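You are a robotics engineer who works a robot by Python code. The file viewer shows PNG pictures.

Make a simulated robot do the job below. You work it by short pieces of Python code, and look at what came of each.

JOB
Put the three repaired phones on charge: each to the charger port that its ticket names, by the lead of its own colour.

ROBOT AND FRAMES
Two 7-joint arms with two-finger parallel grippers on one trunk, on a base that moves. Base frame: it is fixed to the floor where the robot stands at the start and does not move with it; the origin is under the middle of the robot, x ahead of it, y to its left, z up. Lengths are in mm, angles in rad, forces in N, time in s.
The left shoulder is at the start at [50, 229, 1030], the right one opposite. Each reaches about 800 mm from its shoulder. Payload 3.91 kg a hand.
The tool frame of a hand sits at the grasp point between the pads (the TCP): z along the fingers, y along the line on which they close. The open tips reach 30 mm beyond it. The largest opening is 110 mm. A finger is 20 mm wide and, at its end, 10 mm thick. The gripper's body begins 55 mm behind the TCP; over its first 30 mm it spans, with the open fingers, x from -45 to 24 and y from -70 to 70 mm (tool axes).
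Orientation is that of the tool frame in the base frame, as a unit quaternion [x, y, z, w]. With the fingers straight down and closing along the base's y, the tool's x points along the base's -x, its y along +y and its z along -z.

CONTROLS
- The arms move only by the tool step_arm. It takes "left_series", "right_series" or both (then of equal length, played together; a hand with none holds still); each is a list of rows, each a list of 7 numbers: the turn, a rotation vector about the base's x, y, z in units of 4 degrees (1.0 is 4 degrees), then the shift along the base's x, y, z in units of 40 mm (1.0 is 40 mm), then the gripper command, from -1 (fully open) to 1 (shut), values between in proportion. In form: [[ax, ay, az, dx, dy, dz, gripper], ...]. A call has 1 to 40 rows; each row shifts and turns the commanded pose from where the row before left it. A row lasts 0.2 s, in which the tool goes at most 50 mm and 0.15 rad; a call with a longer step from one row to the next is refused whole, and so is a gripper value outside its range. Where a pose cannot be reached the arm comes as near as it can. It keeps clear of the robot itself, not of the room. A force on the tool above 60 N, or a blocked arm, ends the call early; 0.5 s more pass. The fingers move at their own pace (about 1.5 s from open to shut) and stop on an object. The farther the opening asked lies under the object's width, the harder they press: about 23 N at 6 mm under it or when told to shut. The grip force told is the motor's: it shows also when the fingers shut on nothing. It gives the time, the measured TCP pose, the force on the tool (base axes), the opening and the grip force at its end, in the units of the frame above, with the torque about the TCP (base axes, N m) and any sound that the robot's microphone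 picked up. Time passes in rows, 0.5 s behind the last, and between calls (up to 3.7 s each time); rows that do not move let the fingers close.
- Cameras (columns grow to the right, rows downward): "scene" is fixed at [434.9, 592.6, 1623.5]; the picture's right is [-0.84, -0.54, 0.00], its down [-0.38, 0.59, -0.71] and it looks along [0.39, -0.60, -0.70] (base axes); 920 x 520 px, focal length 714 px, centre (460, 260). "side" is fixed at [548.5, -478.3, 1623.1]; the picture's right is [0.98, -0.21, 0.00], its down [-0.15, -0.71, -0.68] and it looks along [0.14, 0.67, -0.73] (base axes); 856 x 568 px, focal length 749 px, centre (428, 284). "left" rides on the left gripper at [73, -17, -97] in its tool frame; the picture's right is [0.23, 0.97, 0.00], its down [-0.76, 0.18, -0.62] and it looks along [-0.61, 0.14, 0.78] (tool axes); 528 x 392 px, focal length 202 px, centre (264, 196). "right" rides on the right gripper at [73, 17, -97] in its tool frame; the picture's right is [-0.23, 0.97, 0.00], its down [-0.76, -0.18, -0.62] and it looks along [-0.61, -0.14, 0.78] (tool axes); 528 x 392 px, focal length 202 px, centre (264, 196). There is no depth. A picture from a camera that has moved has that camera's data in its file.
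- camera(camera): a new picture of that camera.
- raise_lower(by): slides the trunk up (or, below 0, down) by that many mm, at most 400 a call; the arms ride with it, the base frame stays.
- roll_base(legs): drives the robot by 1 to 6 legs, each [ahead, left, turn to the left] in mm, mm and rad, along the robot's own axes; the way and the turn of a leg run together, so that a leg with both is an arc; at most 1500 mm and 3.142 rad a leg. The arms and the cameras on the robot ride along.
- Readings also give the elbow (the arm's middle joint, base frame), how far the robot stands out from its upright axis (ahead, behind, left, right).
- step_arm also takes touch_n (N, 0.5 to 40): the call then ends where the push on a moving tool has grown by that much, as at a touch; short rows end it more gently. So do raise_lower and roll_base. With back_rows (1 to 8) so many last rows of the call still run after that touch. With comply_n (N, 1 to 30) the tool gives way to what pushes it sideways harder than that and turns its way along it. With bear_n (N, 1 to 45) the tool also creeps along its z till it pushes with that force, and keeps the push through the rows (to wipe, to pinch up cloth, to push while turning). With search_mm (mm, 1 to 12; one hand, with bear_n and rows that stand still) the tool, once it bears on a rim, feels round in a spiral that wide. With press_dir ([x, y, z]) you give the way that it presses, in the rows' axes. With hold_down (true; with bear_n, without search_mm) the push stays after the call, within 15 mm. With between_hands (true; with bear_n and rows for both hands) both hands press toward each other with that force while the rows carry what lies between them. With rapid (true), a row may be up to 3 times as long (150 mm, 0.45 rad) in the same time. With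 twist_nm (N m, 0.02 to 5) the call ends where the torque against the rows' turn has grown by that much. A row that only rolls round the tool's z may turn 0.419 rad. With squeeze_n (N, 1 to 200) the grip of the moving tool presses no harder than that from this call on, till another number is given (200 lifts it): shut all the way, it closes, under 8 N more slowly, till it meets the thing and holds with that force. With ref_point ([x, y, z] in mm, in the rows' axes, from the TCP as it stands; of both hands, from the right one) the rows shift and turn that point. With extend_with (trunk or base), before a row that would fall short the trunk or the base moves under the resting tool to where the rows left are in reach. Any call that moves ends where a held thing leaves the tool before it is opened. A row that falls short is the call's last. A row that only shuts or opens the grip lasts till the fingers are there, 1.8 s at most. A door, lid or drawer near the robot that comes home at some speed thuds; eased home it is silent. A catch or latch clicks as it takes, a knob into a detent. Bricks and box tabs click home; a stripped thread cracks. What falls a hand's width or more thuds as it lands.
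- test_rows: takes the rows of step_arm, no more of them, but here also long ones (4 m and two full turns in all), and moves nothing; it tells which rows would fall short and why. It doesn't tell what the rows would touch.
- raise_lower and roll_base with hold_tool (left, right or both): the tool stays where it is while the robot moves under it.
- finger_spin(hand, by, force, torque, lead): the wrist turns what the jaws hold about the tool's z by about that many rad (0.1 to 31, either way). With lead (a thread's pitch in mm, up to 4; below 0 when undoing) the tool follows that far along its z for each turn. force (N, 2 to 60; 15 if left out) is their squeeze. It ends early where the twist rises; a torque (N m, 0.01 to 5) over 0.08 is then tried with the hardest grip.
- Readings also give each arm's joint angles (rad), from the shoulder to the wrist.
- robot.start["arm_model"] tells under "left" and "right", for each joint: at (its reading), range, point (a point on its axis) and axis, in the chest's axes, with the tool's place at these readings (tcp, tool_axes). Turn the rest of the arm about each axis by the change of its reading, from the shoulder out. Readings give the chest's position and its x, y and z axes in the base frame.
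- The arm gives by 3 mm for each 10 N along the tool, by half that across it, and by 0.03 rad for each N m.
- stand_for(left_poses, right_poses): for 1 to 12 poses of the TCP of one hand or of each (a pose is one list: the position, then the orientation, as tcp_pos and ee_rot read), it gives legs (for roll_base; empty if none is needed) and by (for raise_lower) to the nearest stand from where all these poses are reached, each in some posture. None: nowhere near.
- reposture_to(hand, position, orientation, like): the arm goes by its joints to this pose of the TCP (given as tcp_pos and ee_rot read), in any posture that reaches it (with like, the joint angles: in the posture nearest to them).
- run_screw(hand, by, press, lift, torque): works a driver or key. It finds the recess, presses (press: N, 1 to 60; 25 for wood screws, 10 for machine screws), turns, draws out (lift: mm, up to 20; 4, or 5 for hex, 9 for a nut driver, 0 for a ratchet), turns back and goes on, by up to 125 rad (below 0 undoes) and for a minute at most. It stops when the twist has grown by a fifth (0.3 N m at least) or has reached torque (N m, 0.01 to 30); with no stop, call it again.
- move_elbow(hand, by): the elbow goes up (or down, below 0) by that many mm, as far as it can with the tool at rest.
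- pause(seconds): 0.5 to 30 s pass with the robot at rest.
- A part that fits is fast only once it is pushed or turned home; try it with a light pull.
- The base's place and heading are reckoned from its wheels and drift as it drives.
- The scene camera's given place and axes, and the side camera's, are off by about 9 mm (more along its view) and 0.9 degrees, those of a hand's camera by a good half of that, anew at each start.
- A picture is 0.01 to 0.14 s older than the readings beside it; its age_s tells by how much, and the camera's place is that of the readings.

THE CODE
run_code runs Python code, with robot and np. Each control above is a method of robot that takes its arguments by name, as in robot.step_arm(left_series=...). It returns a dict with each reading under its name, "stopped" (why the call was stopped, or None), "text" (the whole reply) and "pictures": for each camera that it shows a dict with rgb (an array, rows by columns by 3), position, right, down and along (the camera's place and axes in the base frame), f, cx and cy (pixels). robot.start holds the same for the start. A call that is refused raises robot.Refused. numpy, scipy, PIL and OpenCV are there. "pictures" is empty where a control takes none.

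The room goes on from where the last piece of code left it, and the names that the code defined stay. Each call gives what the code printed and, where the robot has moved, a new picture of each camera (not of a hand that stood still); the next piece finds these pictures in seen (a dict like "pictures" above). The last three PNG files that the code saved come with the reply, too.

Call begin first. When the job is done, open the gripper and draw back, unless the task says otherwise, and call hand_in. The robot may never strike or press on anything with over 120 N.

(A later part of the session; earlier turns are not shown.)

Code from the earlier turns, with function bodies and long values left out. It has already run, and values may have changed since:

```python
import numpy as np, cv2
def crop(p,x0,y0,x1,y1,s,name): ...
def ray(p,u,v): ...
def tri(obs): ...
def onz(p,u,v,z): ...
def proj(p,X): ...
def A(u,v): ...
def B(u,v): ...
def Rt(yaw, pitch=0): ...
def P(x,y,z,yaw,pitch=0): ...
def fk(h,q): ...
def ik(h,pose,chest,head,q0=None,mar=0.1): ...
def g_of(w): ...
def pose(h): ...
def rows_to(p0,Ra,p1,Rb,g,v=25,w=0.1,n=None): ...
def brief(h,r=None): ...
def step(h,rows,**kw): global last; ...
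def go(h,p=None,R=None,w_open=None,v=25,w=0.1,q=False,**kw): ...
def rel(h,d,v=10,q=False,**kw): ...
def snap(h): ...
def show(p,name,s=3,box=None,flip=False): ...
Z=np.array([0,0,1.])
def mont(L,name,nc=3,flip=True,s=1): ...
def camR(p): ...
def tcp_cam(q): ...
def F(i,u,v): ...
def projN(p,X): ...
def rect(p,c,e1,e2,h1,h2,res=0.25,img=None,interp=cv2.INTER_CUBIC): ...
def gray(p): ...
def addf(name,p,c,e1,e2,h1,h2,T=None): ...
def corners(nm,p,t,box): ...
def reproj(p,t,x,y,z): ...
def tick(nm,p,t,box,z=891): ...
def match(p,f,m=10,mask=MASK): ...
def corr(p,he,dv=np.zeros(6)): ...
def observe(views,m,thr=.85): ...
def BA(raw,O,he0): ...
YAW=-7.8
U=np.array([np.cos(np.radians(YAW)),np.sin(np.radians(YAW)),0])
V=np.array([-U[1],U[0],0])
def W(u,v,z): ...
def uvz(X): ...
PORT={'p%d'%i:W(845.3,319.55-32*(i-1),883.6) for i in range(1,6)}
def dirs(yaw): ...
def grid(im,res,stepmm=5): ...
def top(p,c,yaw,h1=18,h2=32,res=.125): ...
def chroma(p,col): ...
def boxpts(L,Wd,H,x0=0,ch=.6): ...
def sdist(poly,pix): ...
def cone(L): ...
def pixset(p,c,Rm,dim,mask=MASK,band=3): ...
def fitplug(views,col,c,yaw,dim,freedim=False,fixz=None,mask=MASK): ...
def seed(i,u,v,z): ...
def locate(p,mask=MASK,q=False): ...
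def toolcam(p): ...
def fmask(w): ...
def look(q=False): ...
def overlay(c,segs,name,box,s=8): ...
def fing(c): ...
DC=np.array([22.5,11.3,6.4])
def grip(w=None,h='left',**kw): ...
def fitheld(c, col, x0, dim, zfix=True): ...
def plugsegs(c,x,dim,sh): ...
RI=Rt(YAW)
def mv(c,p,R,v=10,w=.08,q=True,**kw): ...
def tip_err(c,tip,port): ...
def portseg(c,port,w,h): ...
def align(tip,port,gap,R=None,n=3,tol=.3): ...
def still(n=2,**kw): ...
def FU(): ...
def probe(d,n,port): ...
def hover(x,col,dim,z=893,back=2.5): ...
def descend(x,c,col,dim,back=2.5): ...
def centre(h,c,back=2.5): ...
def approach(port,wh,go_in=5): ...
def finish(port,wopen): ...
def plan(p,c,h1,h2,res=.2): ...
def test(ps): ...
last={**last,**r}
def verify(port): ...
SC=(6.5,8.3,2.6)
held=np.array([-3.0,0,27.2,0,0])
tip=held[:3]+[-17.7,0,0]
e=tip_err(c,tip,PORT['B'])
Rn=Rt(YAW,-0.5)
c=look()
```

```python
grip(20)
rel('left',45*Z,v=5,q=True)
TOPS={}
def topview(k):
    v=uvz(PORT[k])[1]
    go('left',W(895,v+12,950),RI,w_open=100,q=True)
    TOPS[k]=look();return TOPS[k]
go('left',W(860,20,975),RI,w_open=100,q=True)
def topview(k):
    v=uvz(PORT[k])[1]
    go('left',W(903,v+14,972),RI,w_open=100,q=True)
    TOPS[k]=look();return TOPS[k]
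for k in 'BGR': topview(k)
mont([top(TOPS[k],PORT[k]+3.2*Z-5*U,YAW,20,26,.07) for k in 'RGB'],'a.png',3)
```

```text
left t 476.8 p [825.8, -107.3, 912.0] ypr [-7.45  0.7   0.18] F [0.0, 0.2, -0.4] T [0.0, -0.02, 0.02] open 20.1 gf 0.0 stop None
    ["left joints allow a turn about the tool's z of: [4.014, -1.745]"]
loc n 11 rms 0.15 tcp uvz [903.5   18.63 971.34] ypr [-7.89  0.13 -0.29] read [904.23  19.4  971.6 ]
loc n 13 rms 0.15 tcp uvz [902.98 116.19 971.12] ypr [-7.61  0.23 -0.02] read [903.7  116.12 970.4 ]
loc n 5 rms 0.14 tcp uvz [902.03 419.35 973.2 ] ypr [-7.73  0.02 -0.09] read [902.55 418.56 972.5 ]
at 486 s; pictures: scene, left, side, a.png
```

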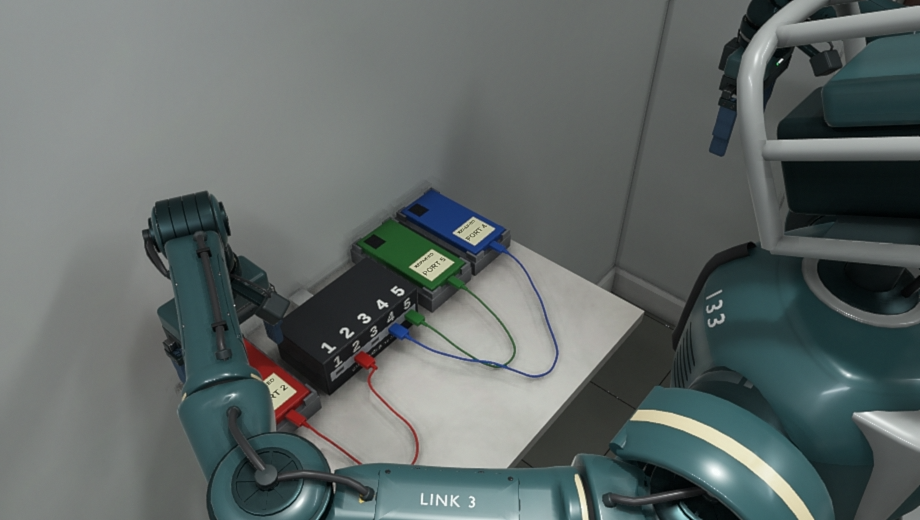

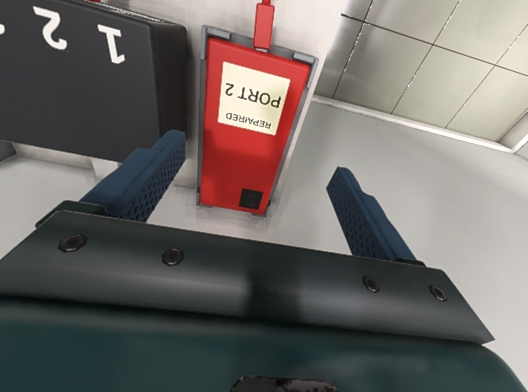

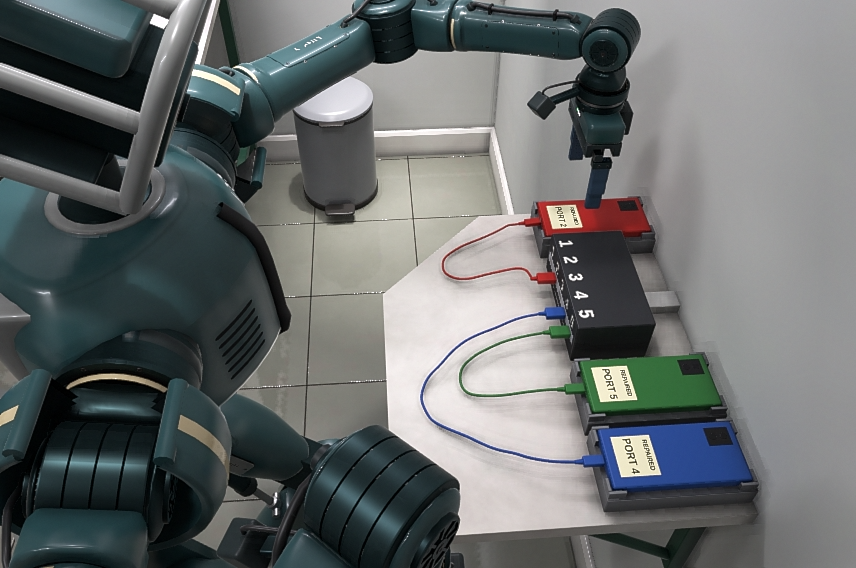

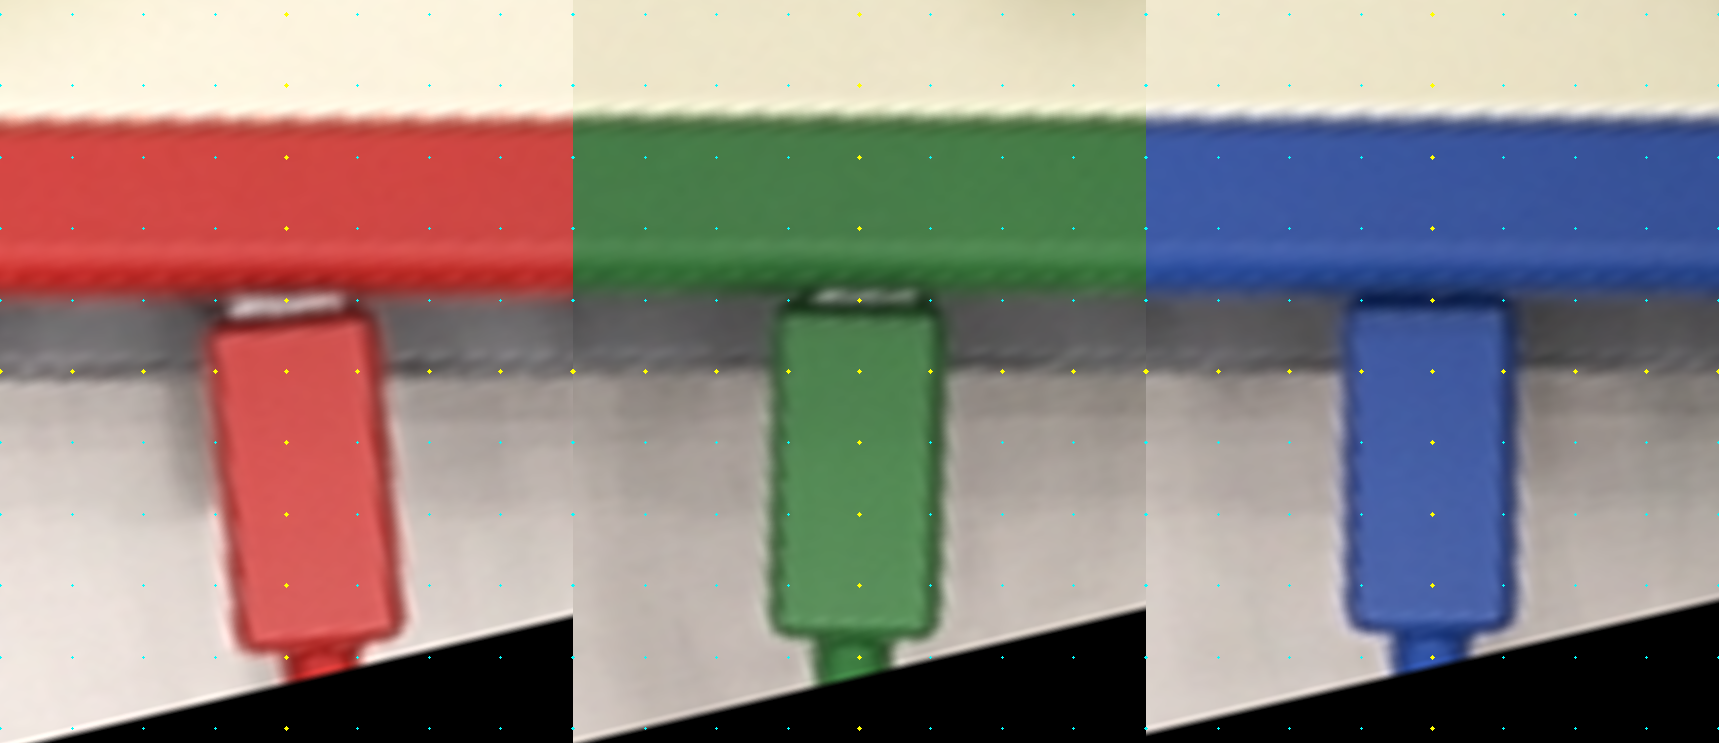

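```python
Rr=Rt(YAW+6)
tip=np.array([-20.2,0,27.4])
go('left',W(830,403,950),Rr,w_open=22,q=True)
c=look()
tp=PORT['R']+5.2*U+0.3*V-Rr.apply(tip);print(uvz(tp))
mv(c,tp+12*Z,Rr,v=6);c=look()
a1=overlay(c,fing(c),None,(215,120,315,220),7)
mv(c,tp,Rr,v=2,touch_n=3);c=look()
h=np.array([-2.5,0,27.4,0,0])
mont([a1,overlay(c,plugsegs(c,h,DC,SC)[:1],None,(215,120,315,220),7)],'a.png',2);brief('left')
```

```text
loc n 7 rms 0.05 tcp uvz [830.13 403.64 949.93] ypr [-1.77 -0.07 -0.07] read [830.24 404.82 950.4 ]
[830.21 402.89 910.8 ]
loc n 5 rms 0.04 tcp uvz [830.26 403.65 923.17] ypr [-1.93  0.05 -0.15] read [829.84 404.06 923.2 ]
loc n 2 rms 0.04 tcp uvz [830.21 402.48 909.99] ypr [-1.92 -0.04 -0.16] read [831.57 402.48 909.9 ]
left t 490.4 p [878.5, 285.9, 909.9] ypr [-1.95  0.    0.  ] F [-0.2, 0.0, 0.4] T [0.02, 0.02, 0.0] open 22.2 gf 0.0 stop None
    ["left joints allow a turn about the tool's z of: [3.84, -2.094]"]
at 490 s; pictures: scene, left, side, a.png
```

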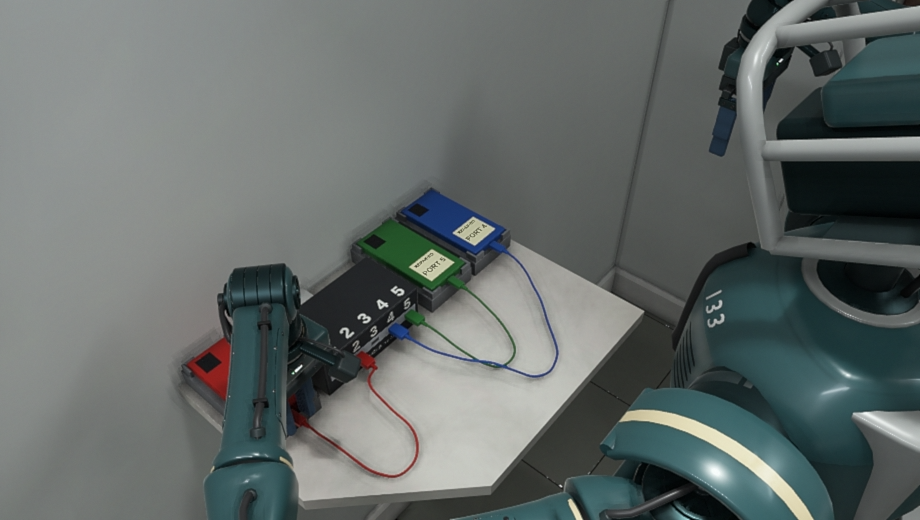

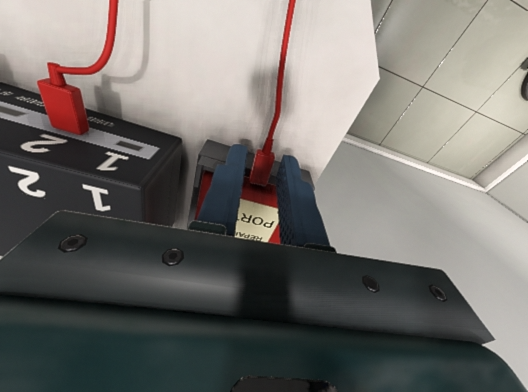

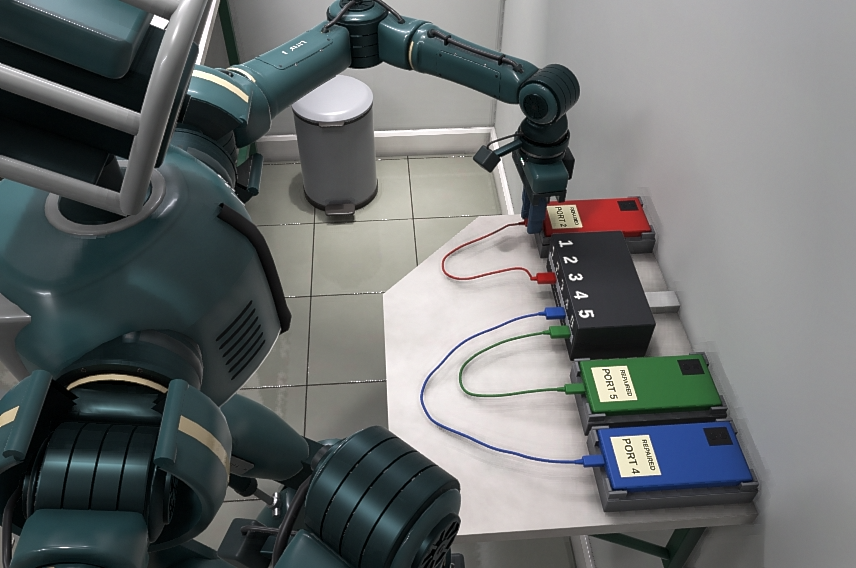

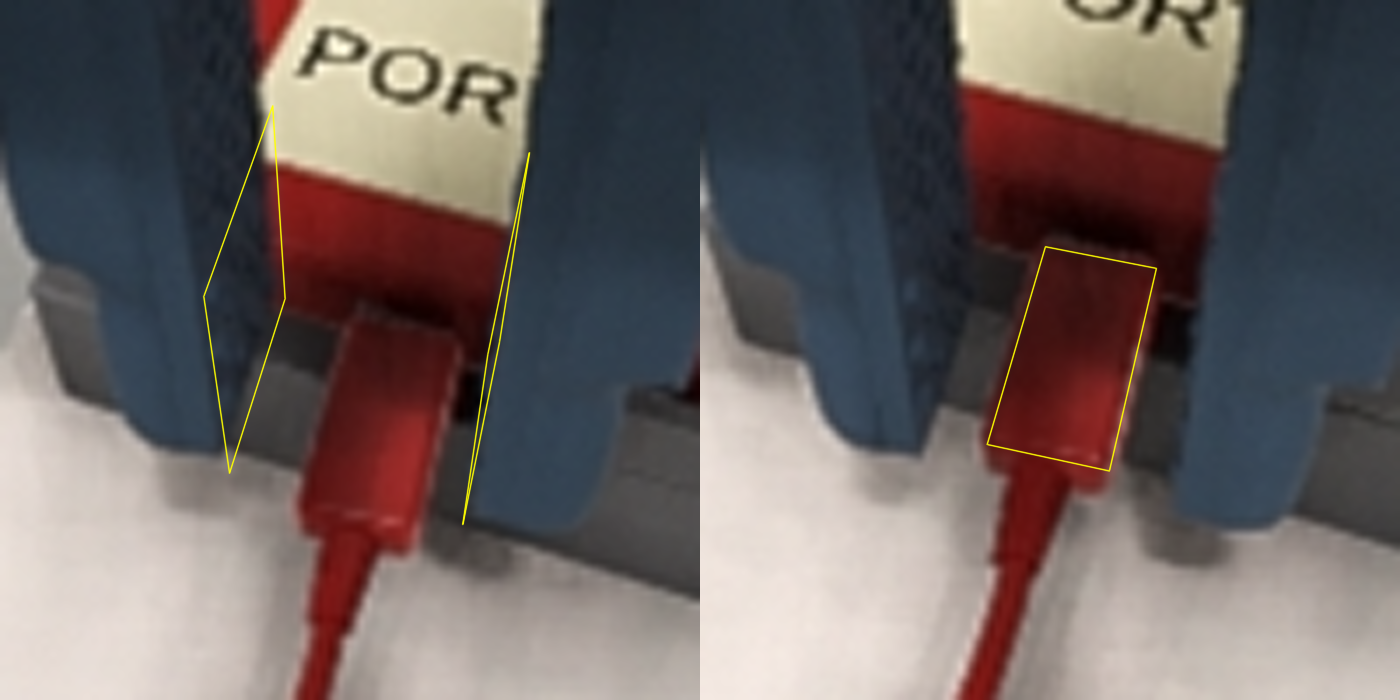

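```python
rel('left',0.6*Z,q=True)
grip();c=look();print(tip_err(c,tip,PORT['R']))
piv=np.array([-17.0,0,27.2]);pw=c['tcp']+c['R'].apply(piv)
mv(c,pw-RI.apply(piv),RI,v=.5,w=.015,q=False)
c=look();print(tip_err(c,tip,PORT['R']),FU())
for i in range(12):
    probe(0.8,1,PORT['R'])
    if FU()[0]<-13: break
brief('left')
```

```text
left t 491.7 p [876.5, 285.1, 910.4] ypr [-1.83 -0.45  0.24] F [0.0, -0.4, -0.1] T [0.02, -0.01, 0.0] open 11.3 gf 23.5 stop None
    ["left joints allow a turn about the tool's z of: [3.84, -2.094]"]
loc n 2 rms 0.05 tcp uvz [829.99 402.28 911.21] ypr [-1.92 -0.3   0.26] read [829.7  401.42 910.4 ]
[ 5.12 -0.21  0.51]
left t 493.5 p [876.8, 288.7, 911.3] ypr [-7.45 -0.11  0.12] F [-0.7, 1.2, -0.1] T [0.0, -0.02, 0.01] open 11.3 gf 22.9 stop None
    ["left joints allow a turn about the tool's z of: [3.665, -2.269]"]
loc n 3 rms 0.04 tcp uvz [829.6  404.55 911.27] ypr [-7.47  0.    0.08] read [829.51 405.02 911.3 ]
[4.7  0.   0.47] [-0.86  1.09 -0.1 ]
 d 0.8 F [0.1  0.01 0.  ] tip [4.7  0.01 0.46] [] None
 d 0.8 F [-1.72  0.07  0.4 ] tip [ 5.35 -0.12  0.51] [] None
 d 0.8 F [-3.41  0.54  0.9 ] tip [ 5.35 -0.15  0.52] [] None
 d 0.8 F [-5.44 -1.55  0.4 ] tip [ 5.16 -0.12  0.51] [] None
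 d 0.8 F [-6.62 -0.3   1.2 ] tip [ 5.08 -0.05  0.56] [] None
 d 0.8 F [-6.76 -0.72  0.3 ] tip [ 5.66 -0.17  0.37] [] None
 d 0.8 F [-8.47 -0.05  1.3 ] tip [ 6.29 -0.15  0.43] [] None
 d 0.8 F [-10.63   0.97   1.4 ] tip [ 6.33 -0.17  0.4 ] [] None
 d 0.8 F [-12.31  -1.48   2.3 ] tip [ 6.27 -0.16  0.37] [] None
 d 0.8 F [-11.91  -0.02   2.  ] tip [ 6.26 -0.15  0.39] [] None
 d 0.8 F [-15.58   0.29   1.2 ] tip [ 6.4  -0.09  0.37] [] None
left t 503.4 p [878.3, 287.8, 911.5] ypr [-7.57  1.39  0.14] F [-15.4, 2.4, 1.2] T [0.05, 0.39, 0.04] open 11.3 gf 23.0 stop None
    ["left joints allow a turn about the tool's z of: [3.665, -2.269]"]
at 503 s; pictures: scene, left, side
```

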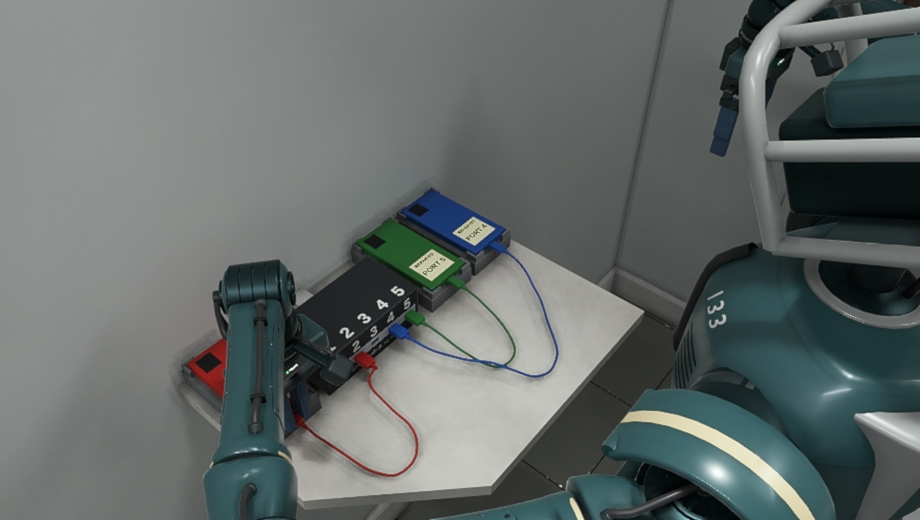

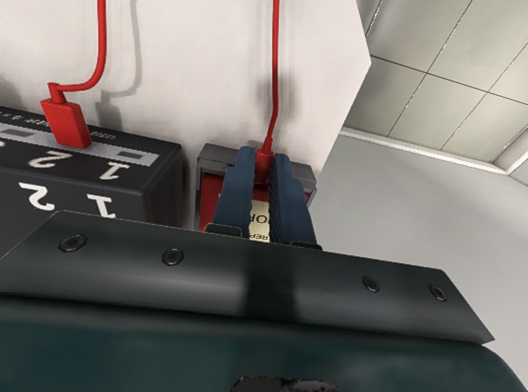

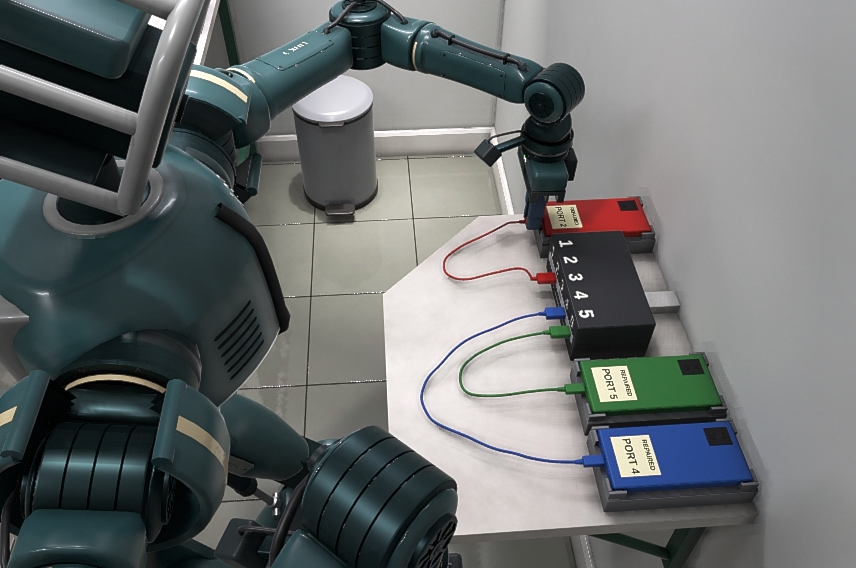

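```python
def ease(port):
    for i in range(12):
        if FU()[0]>-3: break
        probe(-0.9,1,port)
ease(PORT['R'])
grip(20);rel('left',50*Z,v=5,q=True)
go('left',W(830,103,962),RI,w_open=22,q=True)
c=look()
tp=PORT['G']+5.6*U-0.1*V-RI.apply(tip)
mv(c,tp+12*Z,RI,v=6);c=look()
mv(c,tp+0.3*Z,RI,v=2,touch_n=3);c=look();print(tip_err(c,tip,PORT['G']))
overlay(c,plugsegs(c,h,DC,SC)[:1],'a.png',(215,120,315,220),7);brief('left')
```

```text
d -0.9 F [-14.56  -0.58   1.1 ] tip [ 6.45 -0.21  0.16] [] None
 d -0.9 F [-13.1   -0.89   1.5 ] tip [ 6.45 -0.19  0.33] [] None
 d -0.9 F [-9.21 -0.56  0.8 ] tip [ 6.65 -0.3   0.13] [] None
 d -0.9 F [-8.67 -0.78  1.3 ] tip [ 6.65 -0.29  0.14] [] None
 d -0.9 F [-3.87  0.28 -0.1 ] tip [ 6.55 -0.28  0.13] [] None
 d -0.9 F [-3.44  0.03  1.6 ] tip [ 6.54 -0.28  0.14] [] None
 d -0.9 F [-0.09 -0.11 -0.9 ] tip [6.22 0.03 0.65] [] None
left t 510.5 p [877.8, 287.9, 911.2] ypr [-7.57  0.24  0.1 ] F [-0.5, 0.2, -0.1] T [-0.02, 0.02, 0.0] open 20.1 gf 0.2 stop None
    ["left joints allow a turn about the tool's z of: [3.665, -2.269]"]
loc n 16 rms 0.08 tcp uvz [827.83 104.28 961.  ] ypr [-7.85  0.02 -0.3 ] read [827.91 105.03 960.4 ]
loc n 14 rms 0.07 tcp uvz [833.32 102.74 923.63] ypr [-7.95  0.    0.11] read [833.5  103.27 924.6 ]
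loc n 7 rms 0.06 tcp uvz [830.19 102.84 910.63] ypr [-7.95 -0.05  0.05] read [830.59 102.37 910.8 ]
[ 5.32 -0.19 -0.25]
left t 519.8 p [836.8, -11.3, 910.8] ypr [-7.8   0.02  0.23] F [0.5, -0.3, 0.4] T [-0.06, -0.01, 0.02] open 22.0 gf 0.0 stop None
    ["left joints allow a turn about the tool's z of: [4.189, -1.745]"]
at 520 s; pictures: scene, left, side, a.png
```

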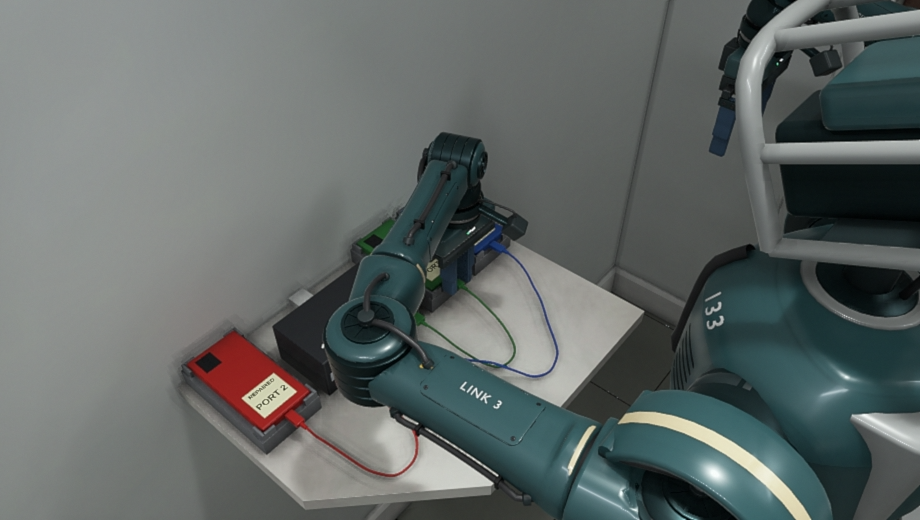

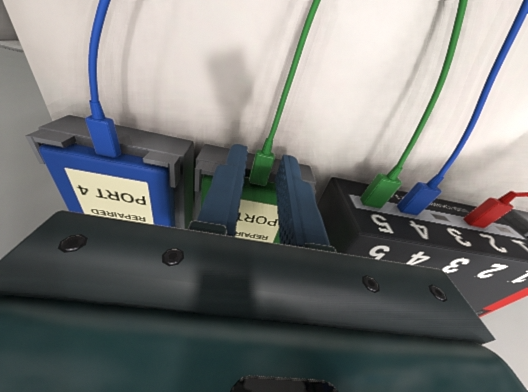

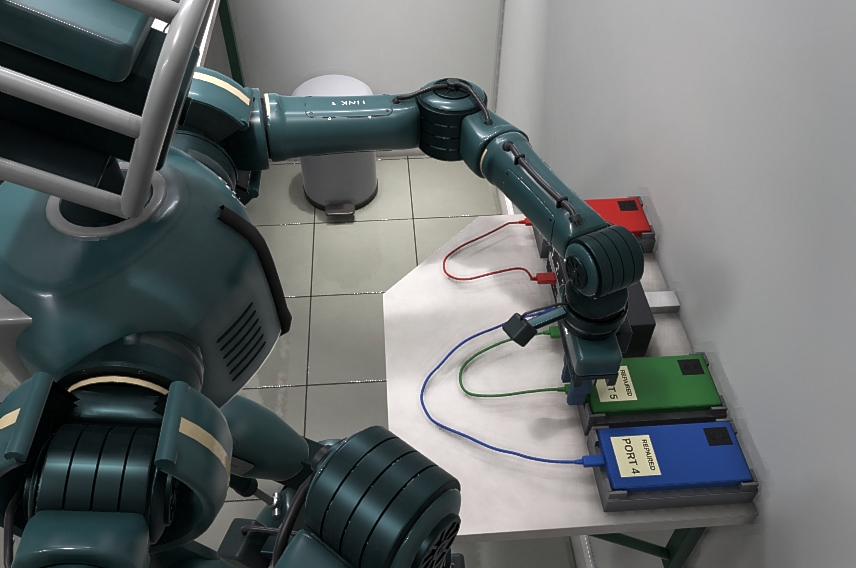

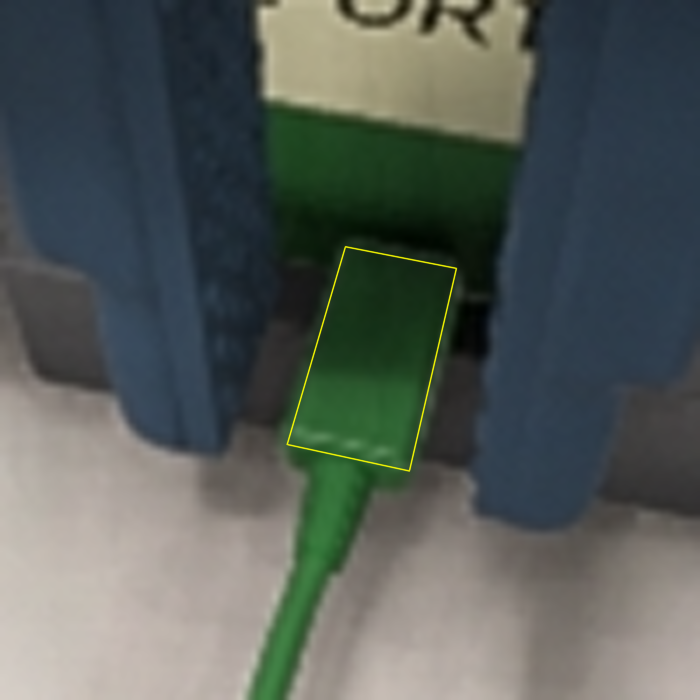

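```python
grip();c=look();print(tip_err(c,tip,PORT['G']))
for i in range(12):
    probe(0.8,1,PORT['G'])
    if FU()[0]<-12.5: break
ease(PORT['G'])
grip(20);rel('left',50*Z,v=5,q=True)
go('left',W(860,103,975),RI,w_open=100,q=True)
for k in ('B','G','p5','p4','p2','R'): topview(k)
mont([top(TOPS[k],PORT[k]+(3.2 if len(k)==1 else 3.8)*Z-7*U,YAW,18,20,.08) for k in ('R','G','B','p2','p5','p4')],'a.png',3)
```

```text
left t 520.5 p [836.7, -11.4, 910.7] ypr [-7.8   0.01  0.11] F [0.8, 0.0, -0.3] T [0.0, 0.01, -0.01] open 11.4 gf 22.8 stop None
    ["left joints allow a turn about the tool's z of: [4.189, -1.745]"]
loc n 7 rms 0.06 tcp uvz [830.   102.67 910.02] ypr [-7.93 -0.05  0.06] read [830.51 102.26 910.7 ]
[ 5.13 -0.35 -0.86]
 d 0.8 F [ 0.13  0.52 -0.3 ] tip [ 5.14 -0.34 -0.41] [] None
 d 0.8 F [-1.97  1.14 -0.5 ] tip [ 5.2  -0.52 -0.82] [] None
 d 0.8 F [-5.22 -0.21  0.  ] tip [ 5.2  -0.53 -0.85] [] None
 d 0.8 F [-5.91  1.92  0.3 ] tip [ 5.21 -0.56 -0.87] [] None
 d 0.8 F [-8.27 -0.02 -0.2 ] tip [ 5.6  -0.56 -0.85] [] None
 d 0.8 F [-10.3    1.52  -0.9 ] tip [ 5.76 -0.62 -0.89] [] None
 d 0.8 F [-11.28   1.28   0.3 ] tip [ 5.77 -0.63 -0.89] [] None
 d 0.8 F [-12.16   1.06  -0.5 ] tip [ 5.78 -0.65 -0.89] [] None
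 d 0.8 F [-14.06   1.71   0.4 ] tip [ 5.8  -0.66 -0.88] [] None
 d -0.9 F [-12.1    1.37  -0.9 ] tip [ 5.84 -0.68 -0.91] [] None
 d -0.9 F [-8.31  0.27  0.2 ] tip [ 5.86 -0.62 -0.42] [] None
 d -0.9 F [-7.38  0.1  -0.2 ] tip [ 5.83 -0.63 -0.82] [] None
 d -0.9 F [-5.76 -0.69 -0.2 ] tip [ 5.84 -0.6  -0.86] [] None
 d -0.9 F [-5.06  0.11  0.3 ] tip [ 5.83 -0.61 -0.85] [] None
 d -0.9 F [-1.96 -1.18  0.8 ] tip [ 5.8  -0.54 -0.85] [] None
left t 534.8 p [838.7, -10.9, 910.1] ypr [-7.68  0.12  0.11] F [0.6, 0.9, 0.5] T [0.0, -0.01, -0.01] open 20.2 gf 0.0 stop None
    ["left joints allow a turn about the tool's z of: [4.189, -1.745]"]
loc n 11 rms 0.16 tcp uvz [902.25  19.18 971.89] ypr [-7.68 -0.01  0.05] read [901.81  19.37 972.5 ]
loc n 11 rms 0.18 tcp uvz [906.1  114.99 971.47] ypr [-7.88  0.2  -0.4 ] read [906.67 115.11 971.9 ]
loc n 14 rms 0.19 tcp uvz [902.56 205.32 971.49] ypr [-7.9   0.22 -0.24] read [902.77 204.71 972.2 ]
loc n 13 rms 0.19 tcp uvz [902.1  237.83 971.5 ] ypr [-7.83  0.18  0.49] read [901.97 238.52 972.8 ]
loc n 10 rms 0.17 tcp uvz [904.19 302.06 968.35] ypr [-7.8   0.2  -0.12] read [904.01 301.78 969.1 ]
loc n 5 rms 0.14 tcp uvz [901.38 419.62 975.37] ypr [-7.7   0.02 -0.19] read [900.68 419.62 975.6 ]
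at 546 s; pictures: scene, left, side, a.png
```

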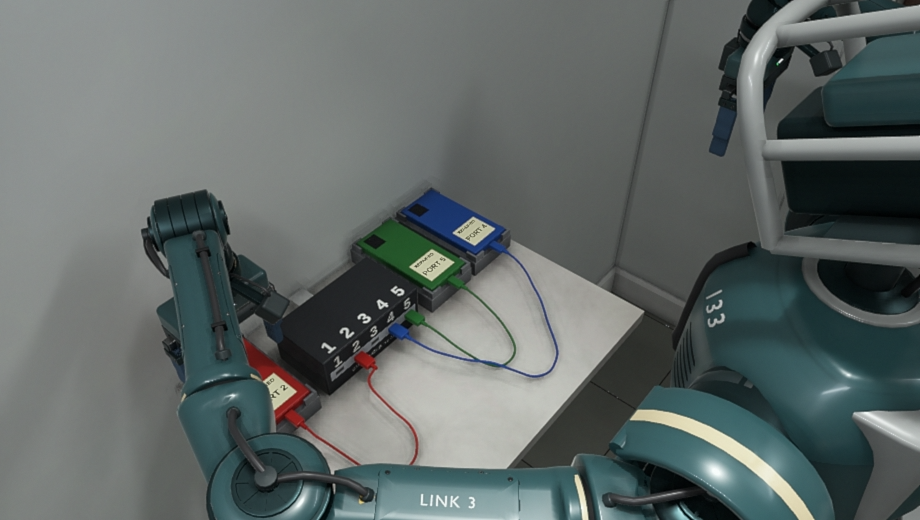

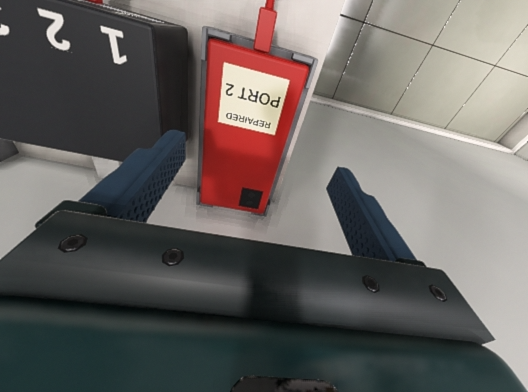

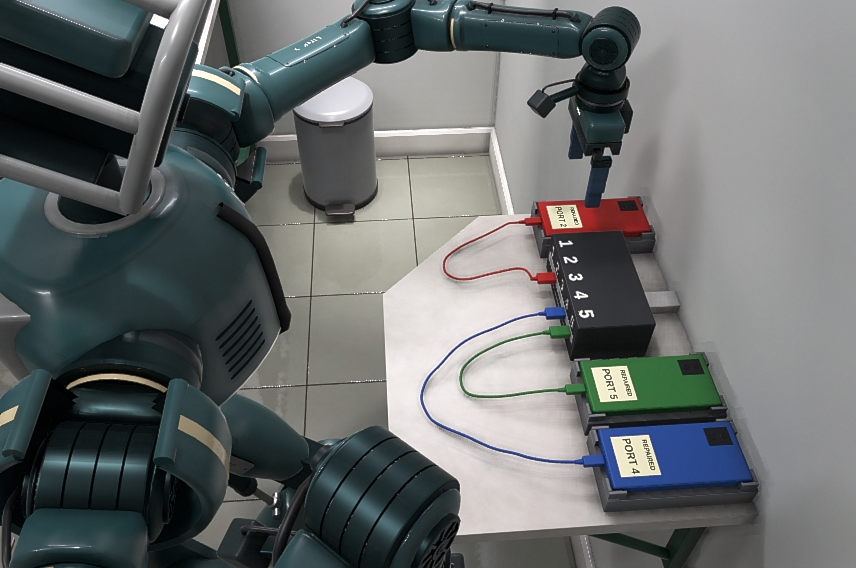

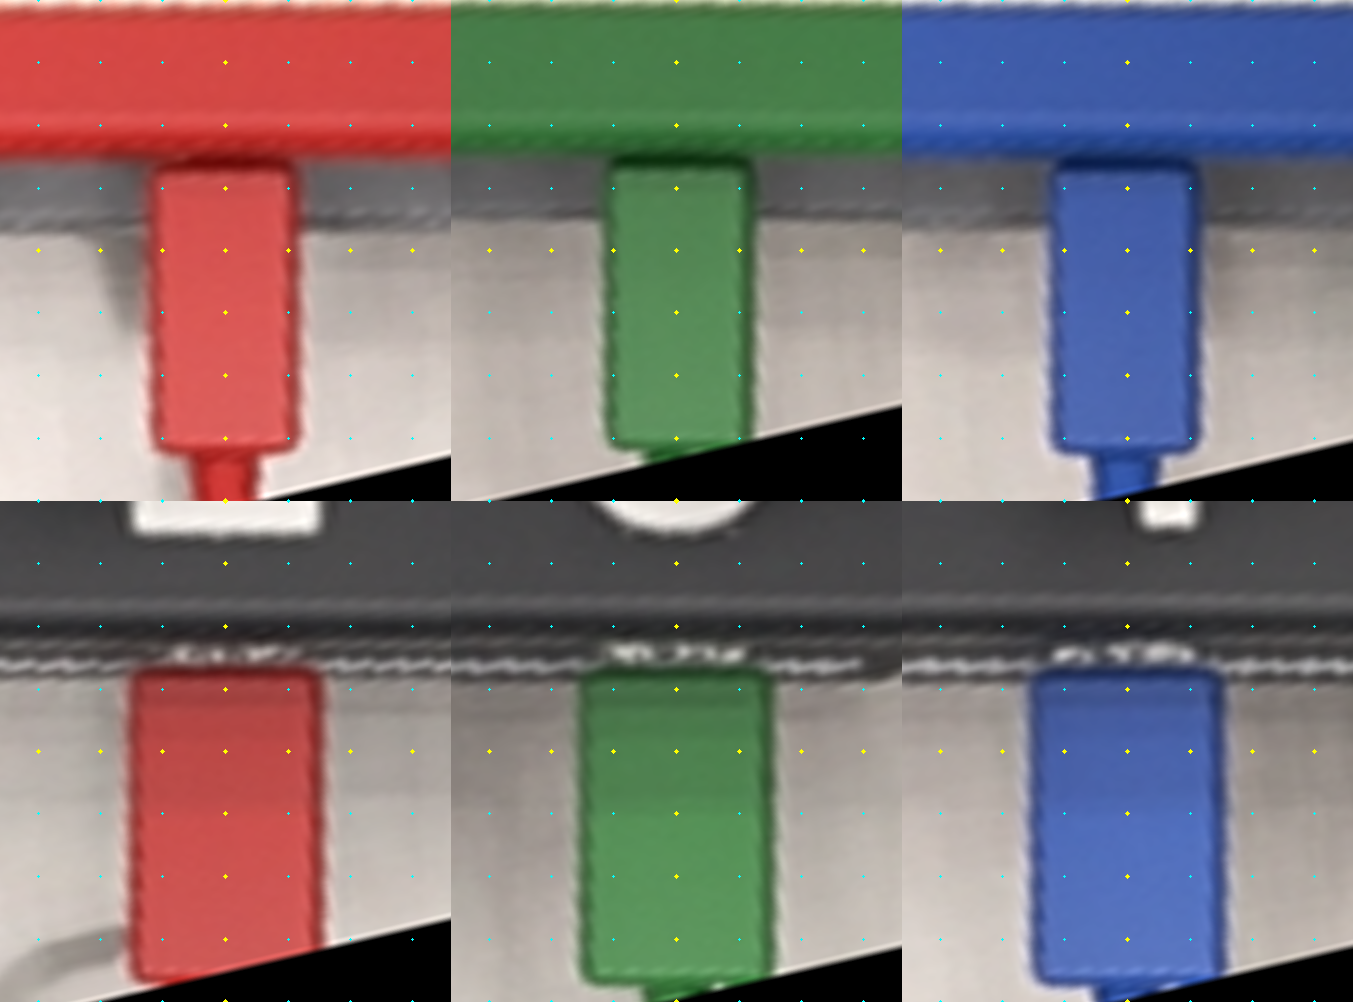

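```python
go('left',W(800,300,1080),RI,w_open=110,q=True)
c=look();show(c,'b.png',3,(60,0,460,260),flip=True)
go('left',W(660,470,1090),RI,w_open=110)
r=robot.pause(seconds=5);last={**last,**r};brief('left');brief('right')
show(snap('side'),'a.png',3,(370,180,780,560))
```

```text
loc n 16 rms 0.11 tcp uvz [ 801.84  297.34 1077.79] ypr [-7.75  0.17  0.42] read [ 802.67  298.8  1076.3 ]
left t 550.6 p [716.8, 375.0, 1092.1] ypr [-8.15 -0.02 -0.34] F [-0.5, 0.1, -0.3] T [-0.02, 0.0, 0.02] open 110.0 gf 0.0 stop None
    ["left joints allow a turn about the tool's z of: [3.665, -2.269]"]
left t 555.6 p [717.0, 374.8, 1092.1] ypr [-8.02 -0.02 -0.34] F [0.0, -0.2, -0.4] T [0.01, -0.03, -0.03] open 110.0 gf 0.0 stop None
right t 555.6 p [570.7, -314.5, 1091.7] ypr [-8.26  0.01  0.11] F [-0.5, -0.2, -0.4] T [-0.01, -0.01, 0.04] open 110.3 gf 0.0 stop None
at 556 s; pictures: scene, left, side, b.png, a.png
```

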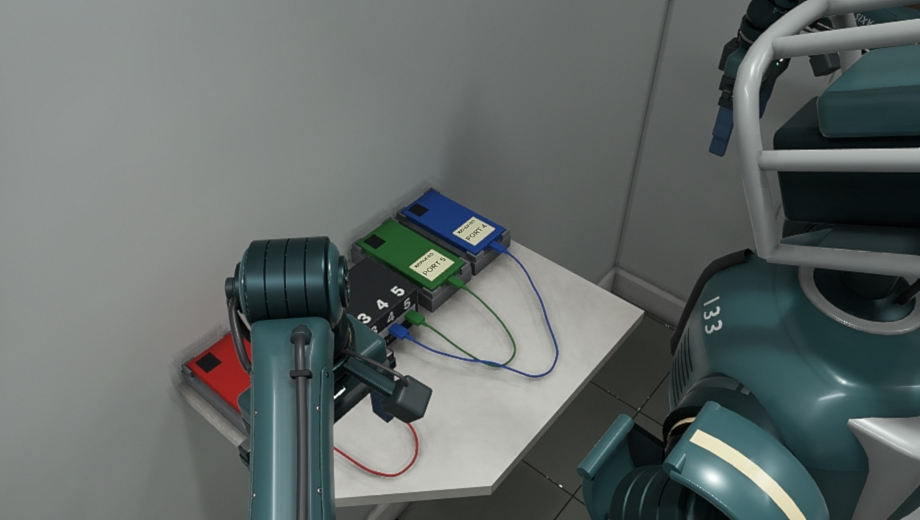

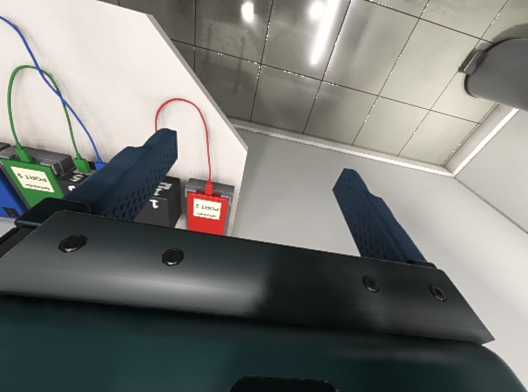

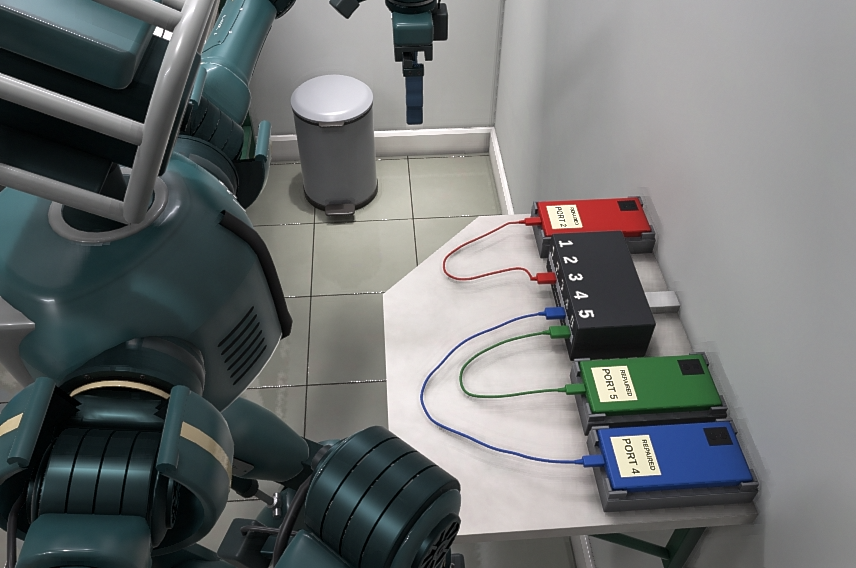

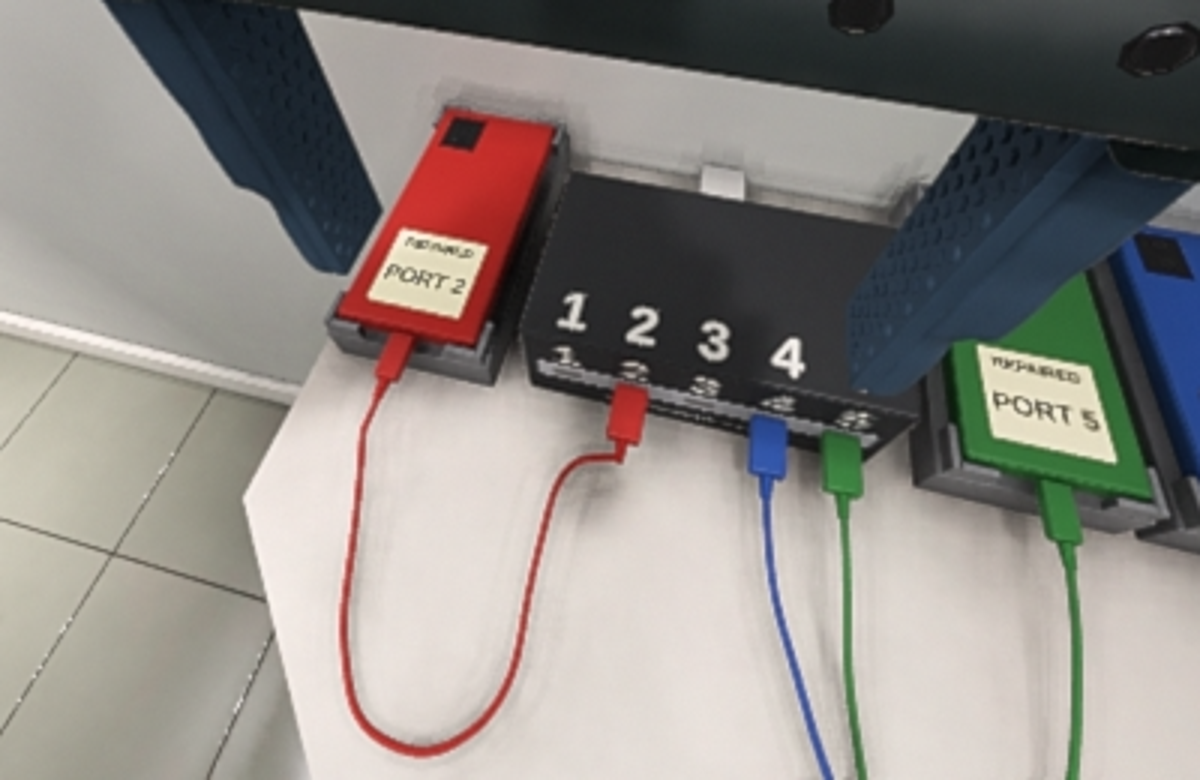

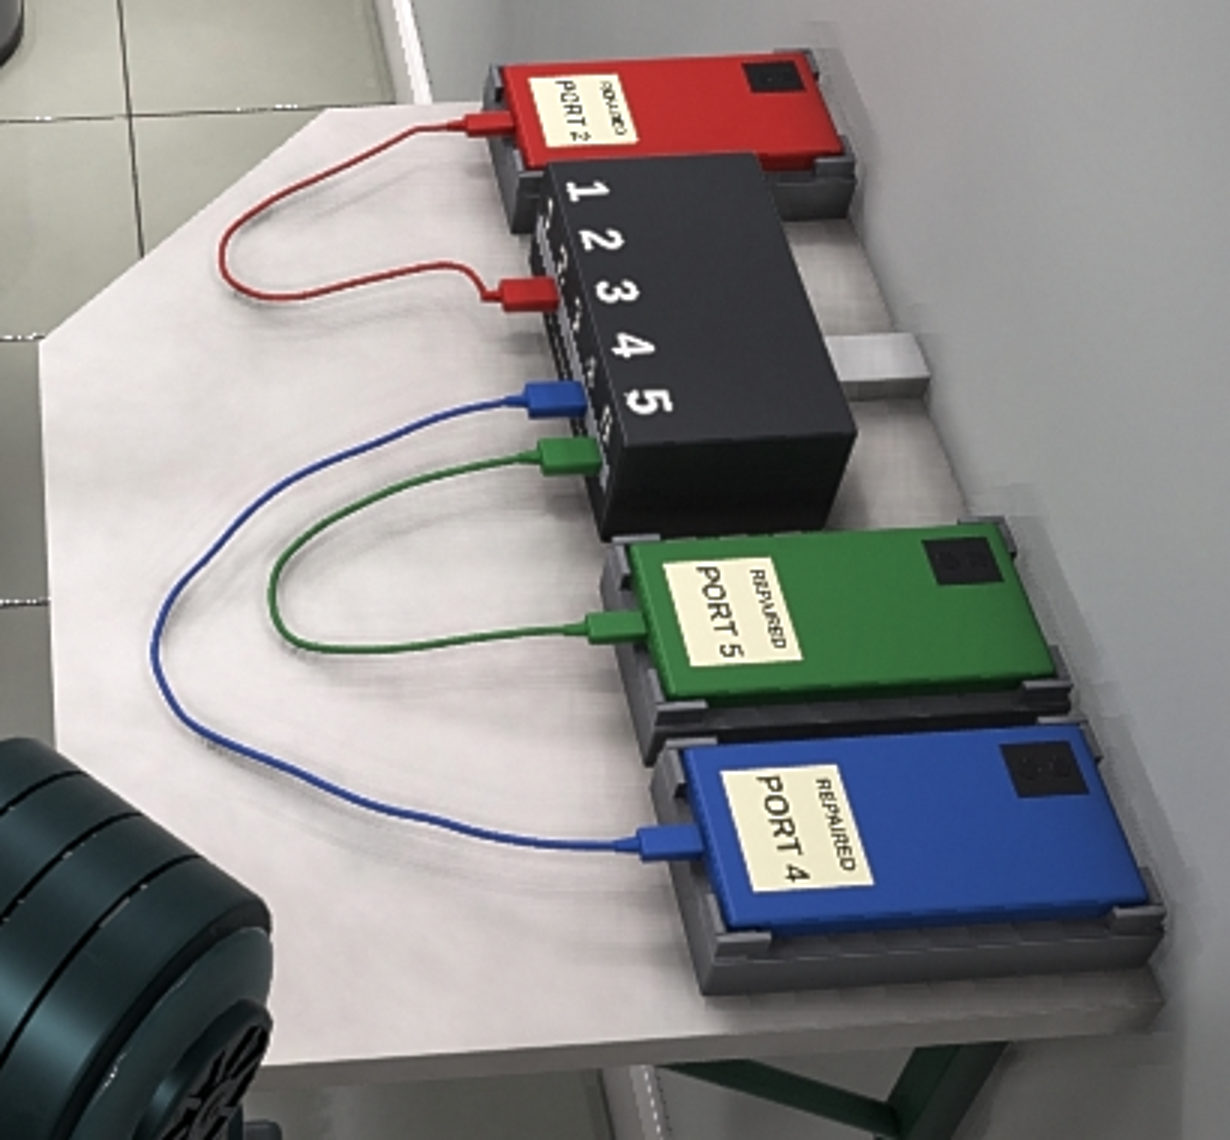

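Request:
hand_in()

```text
Handed in.
```

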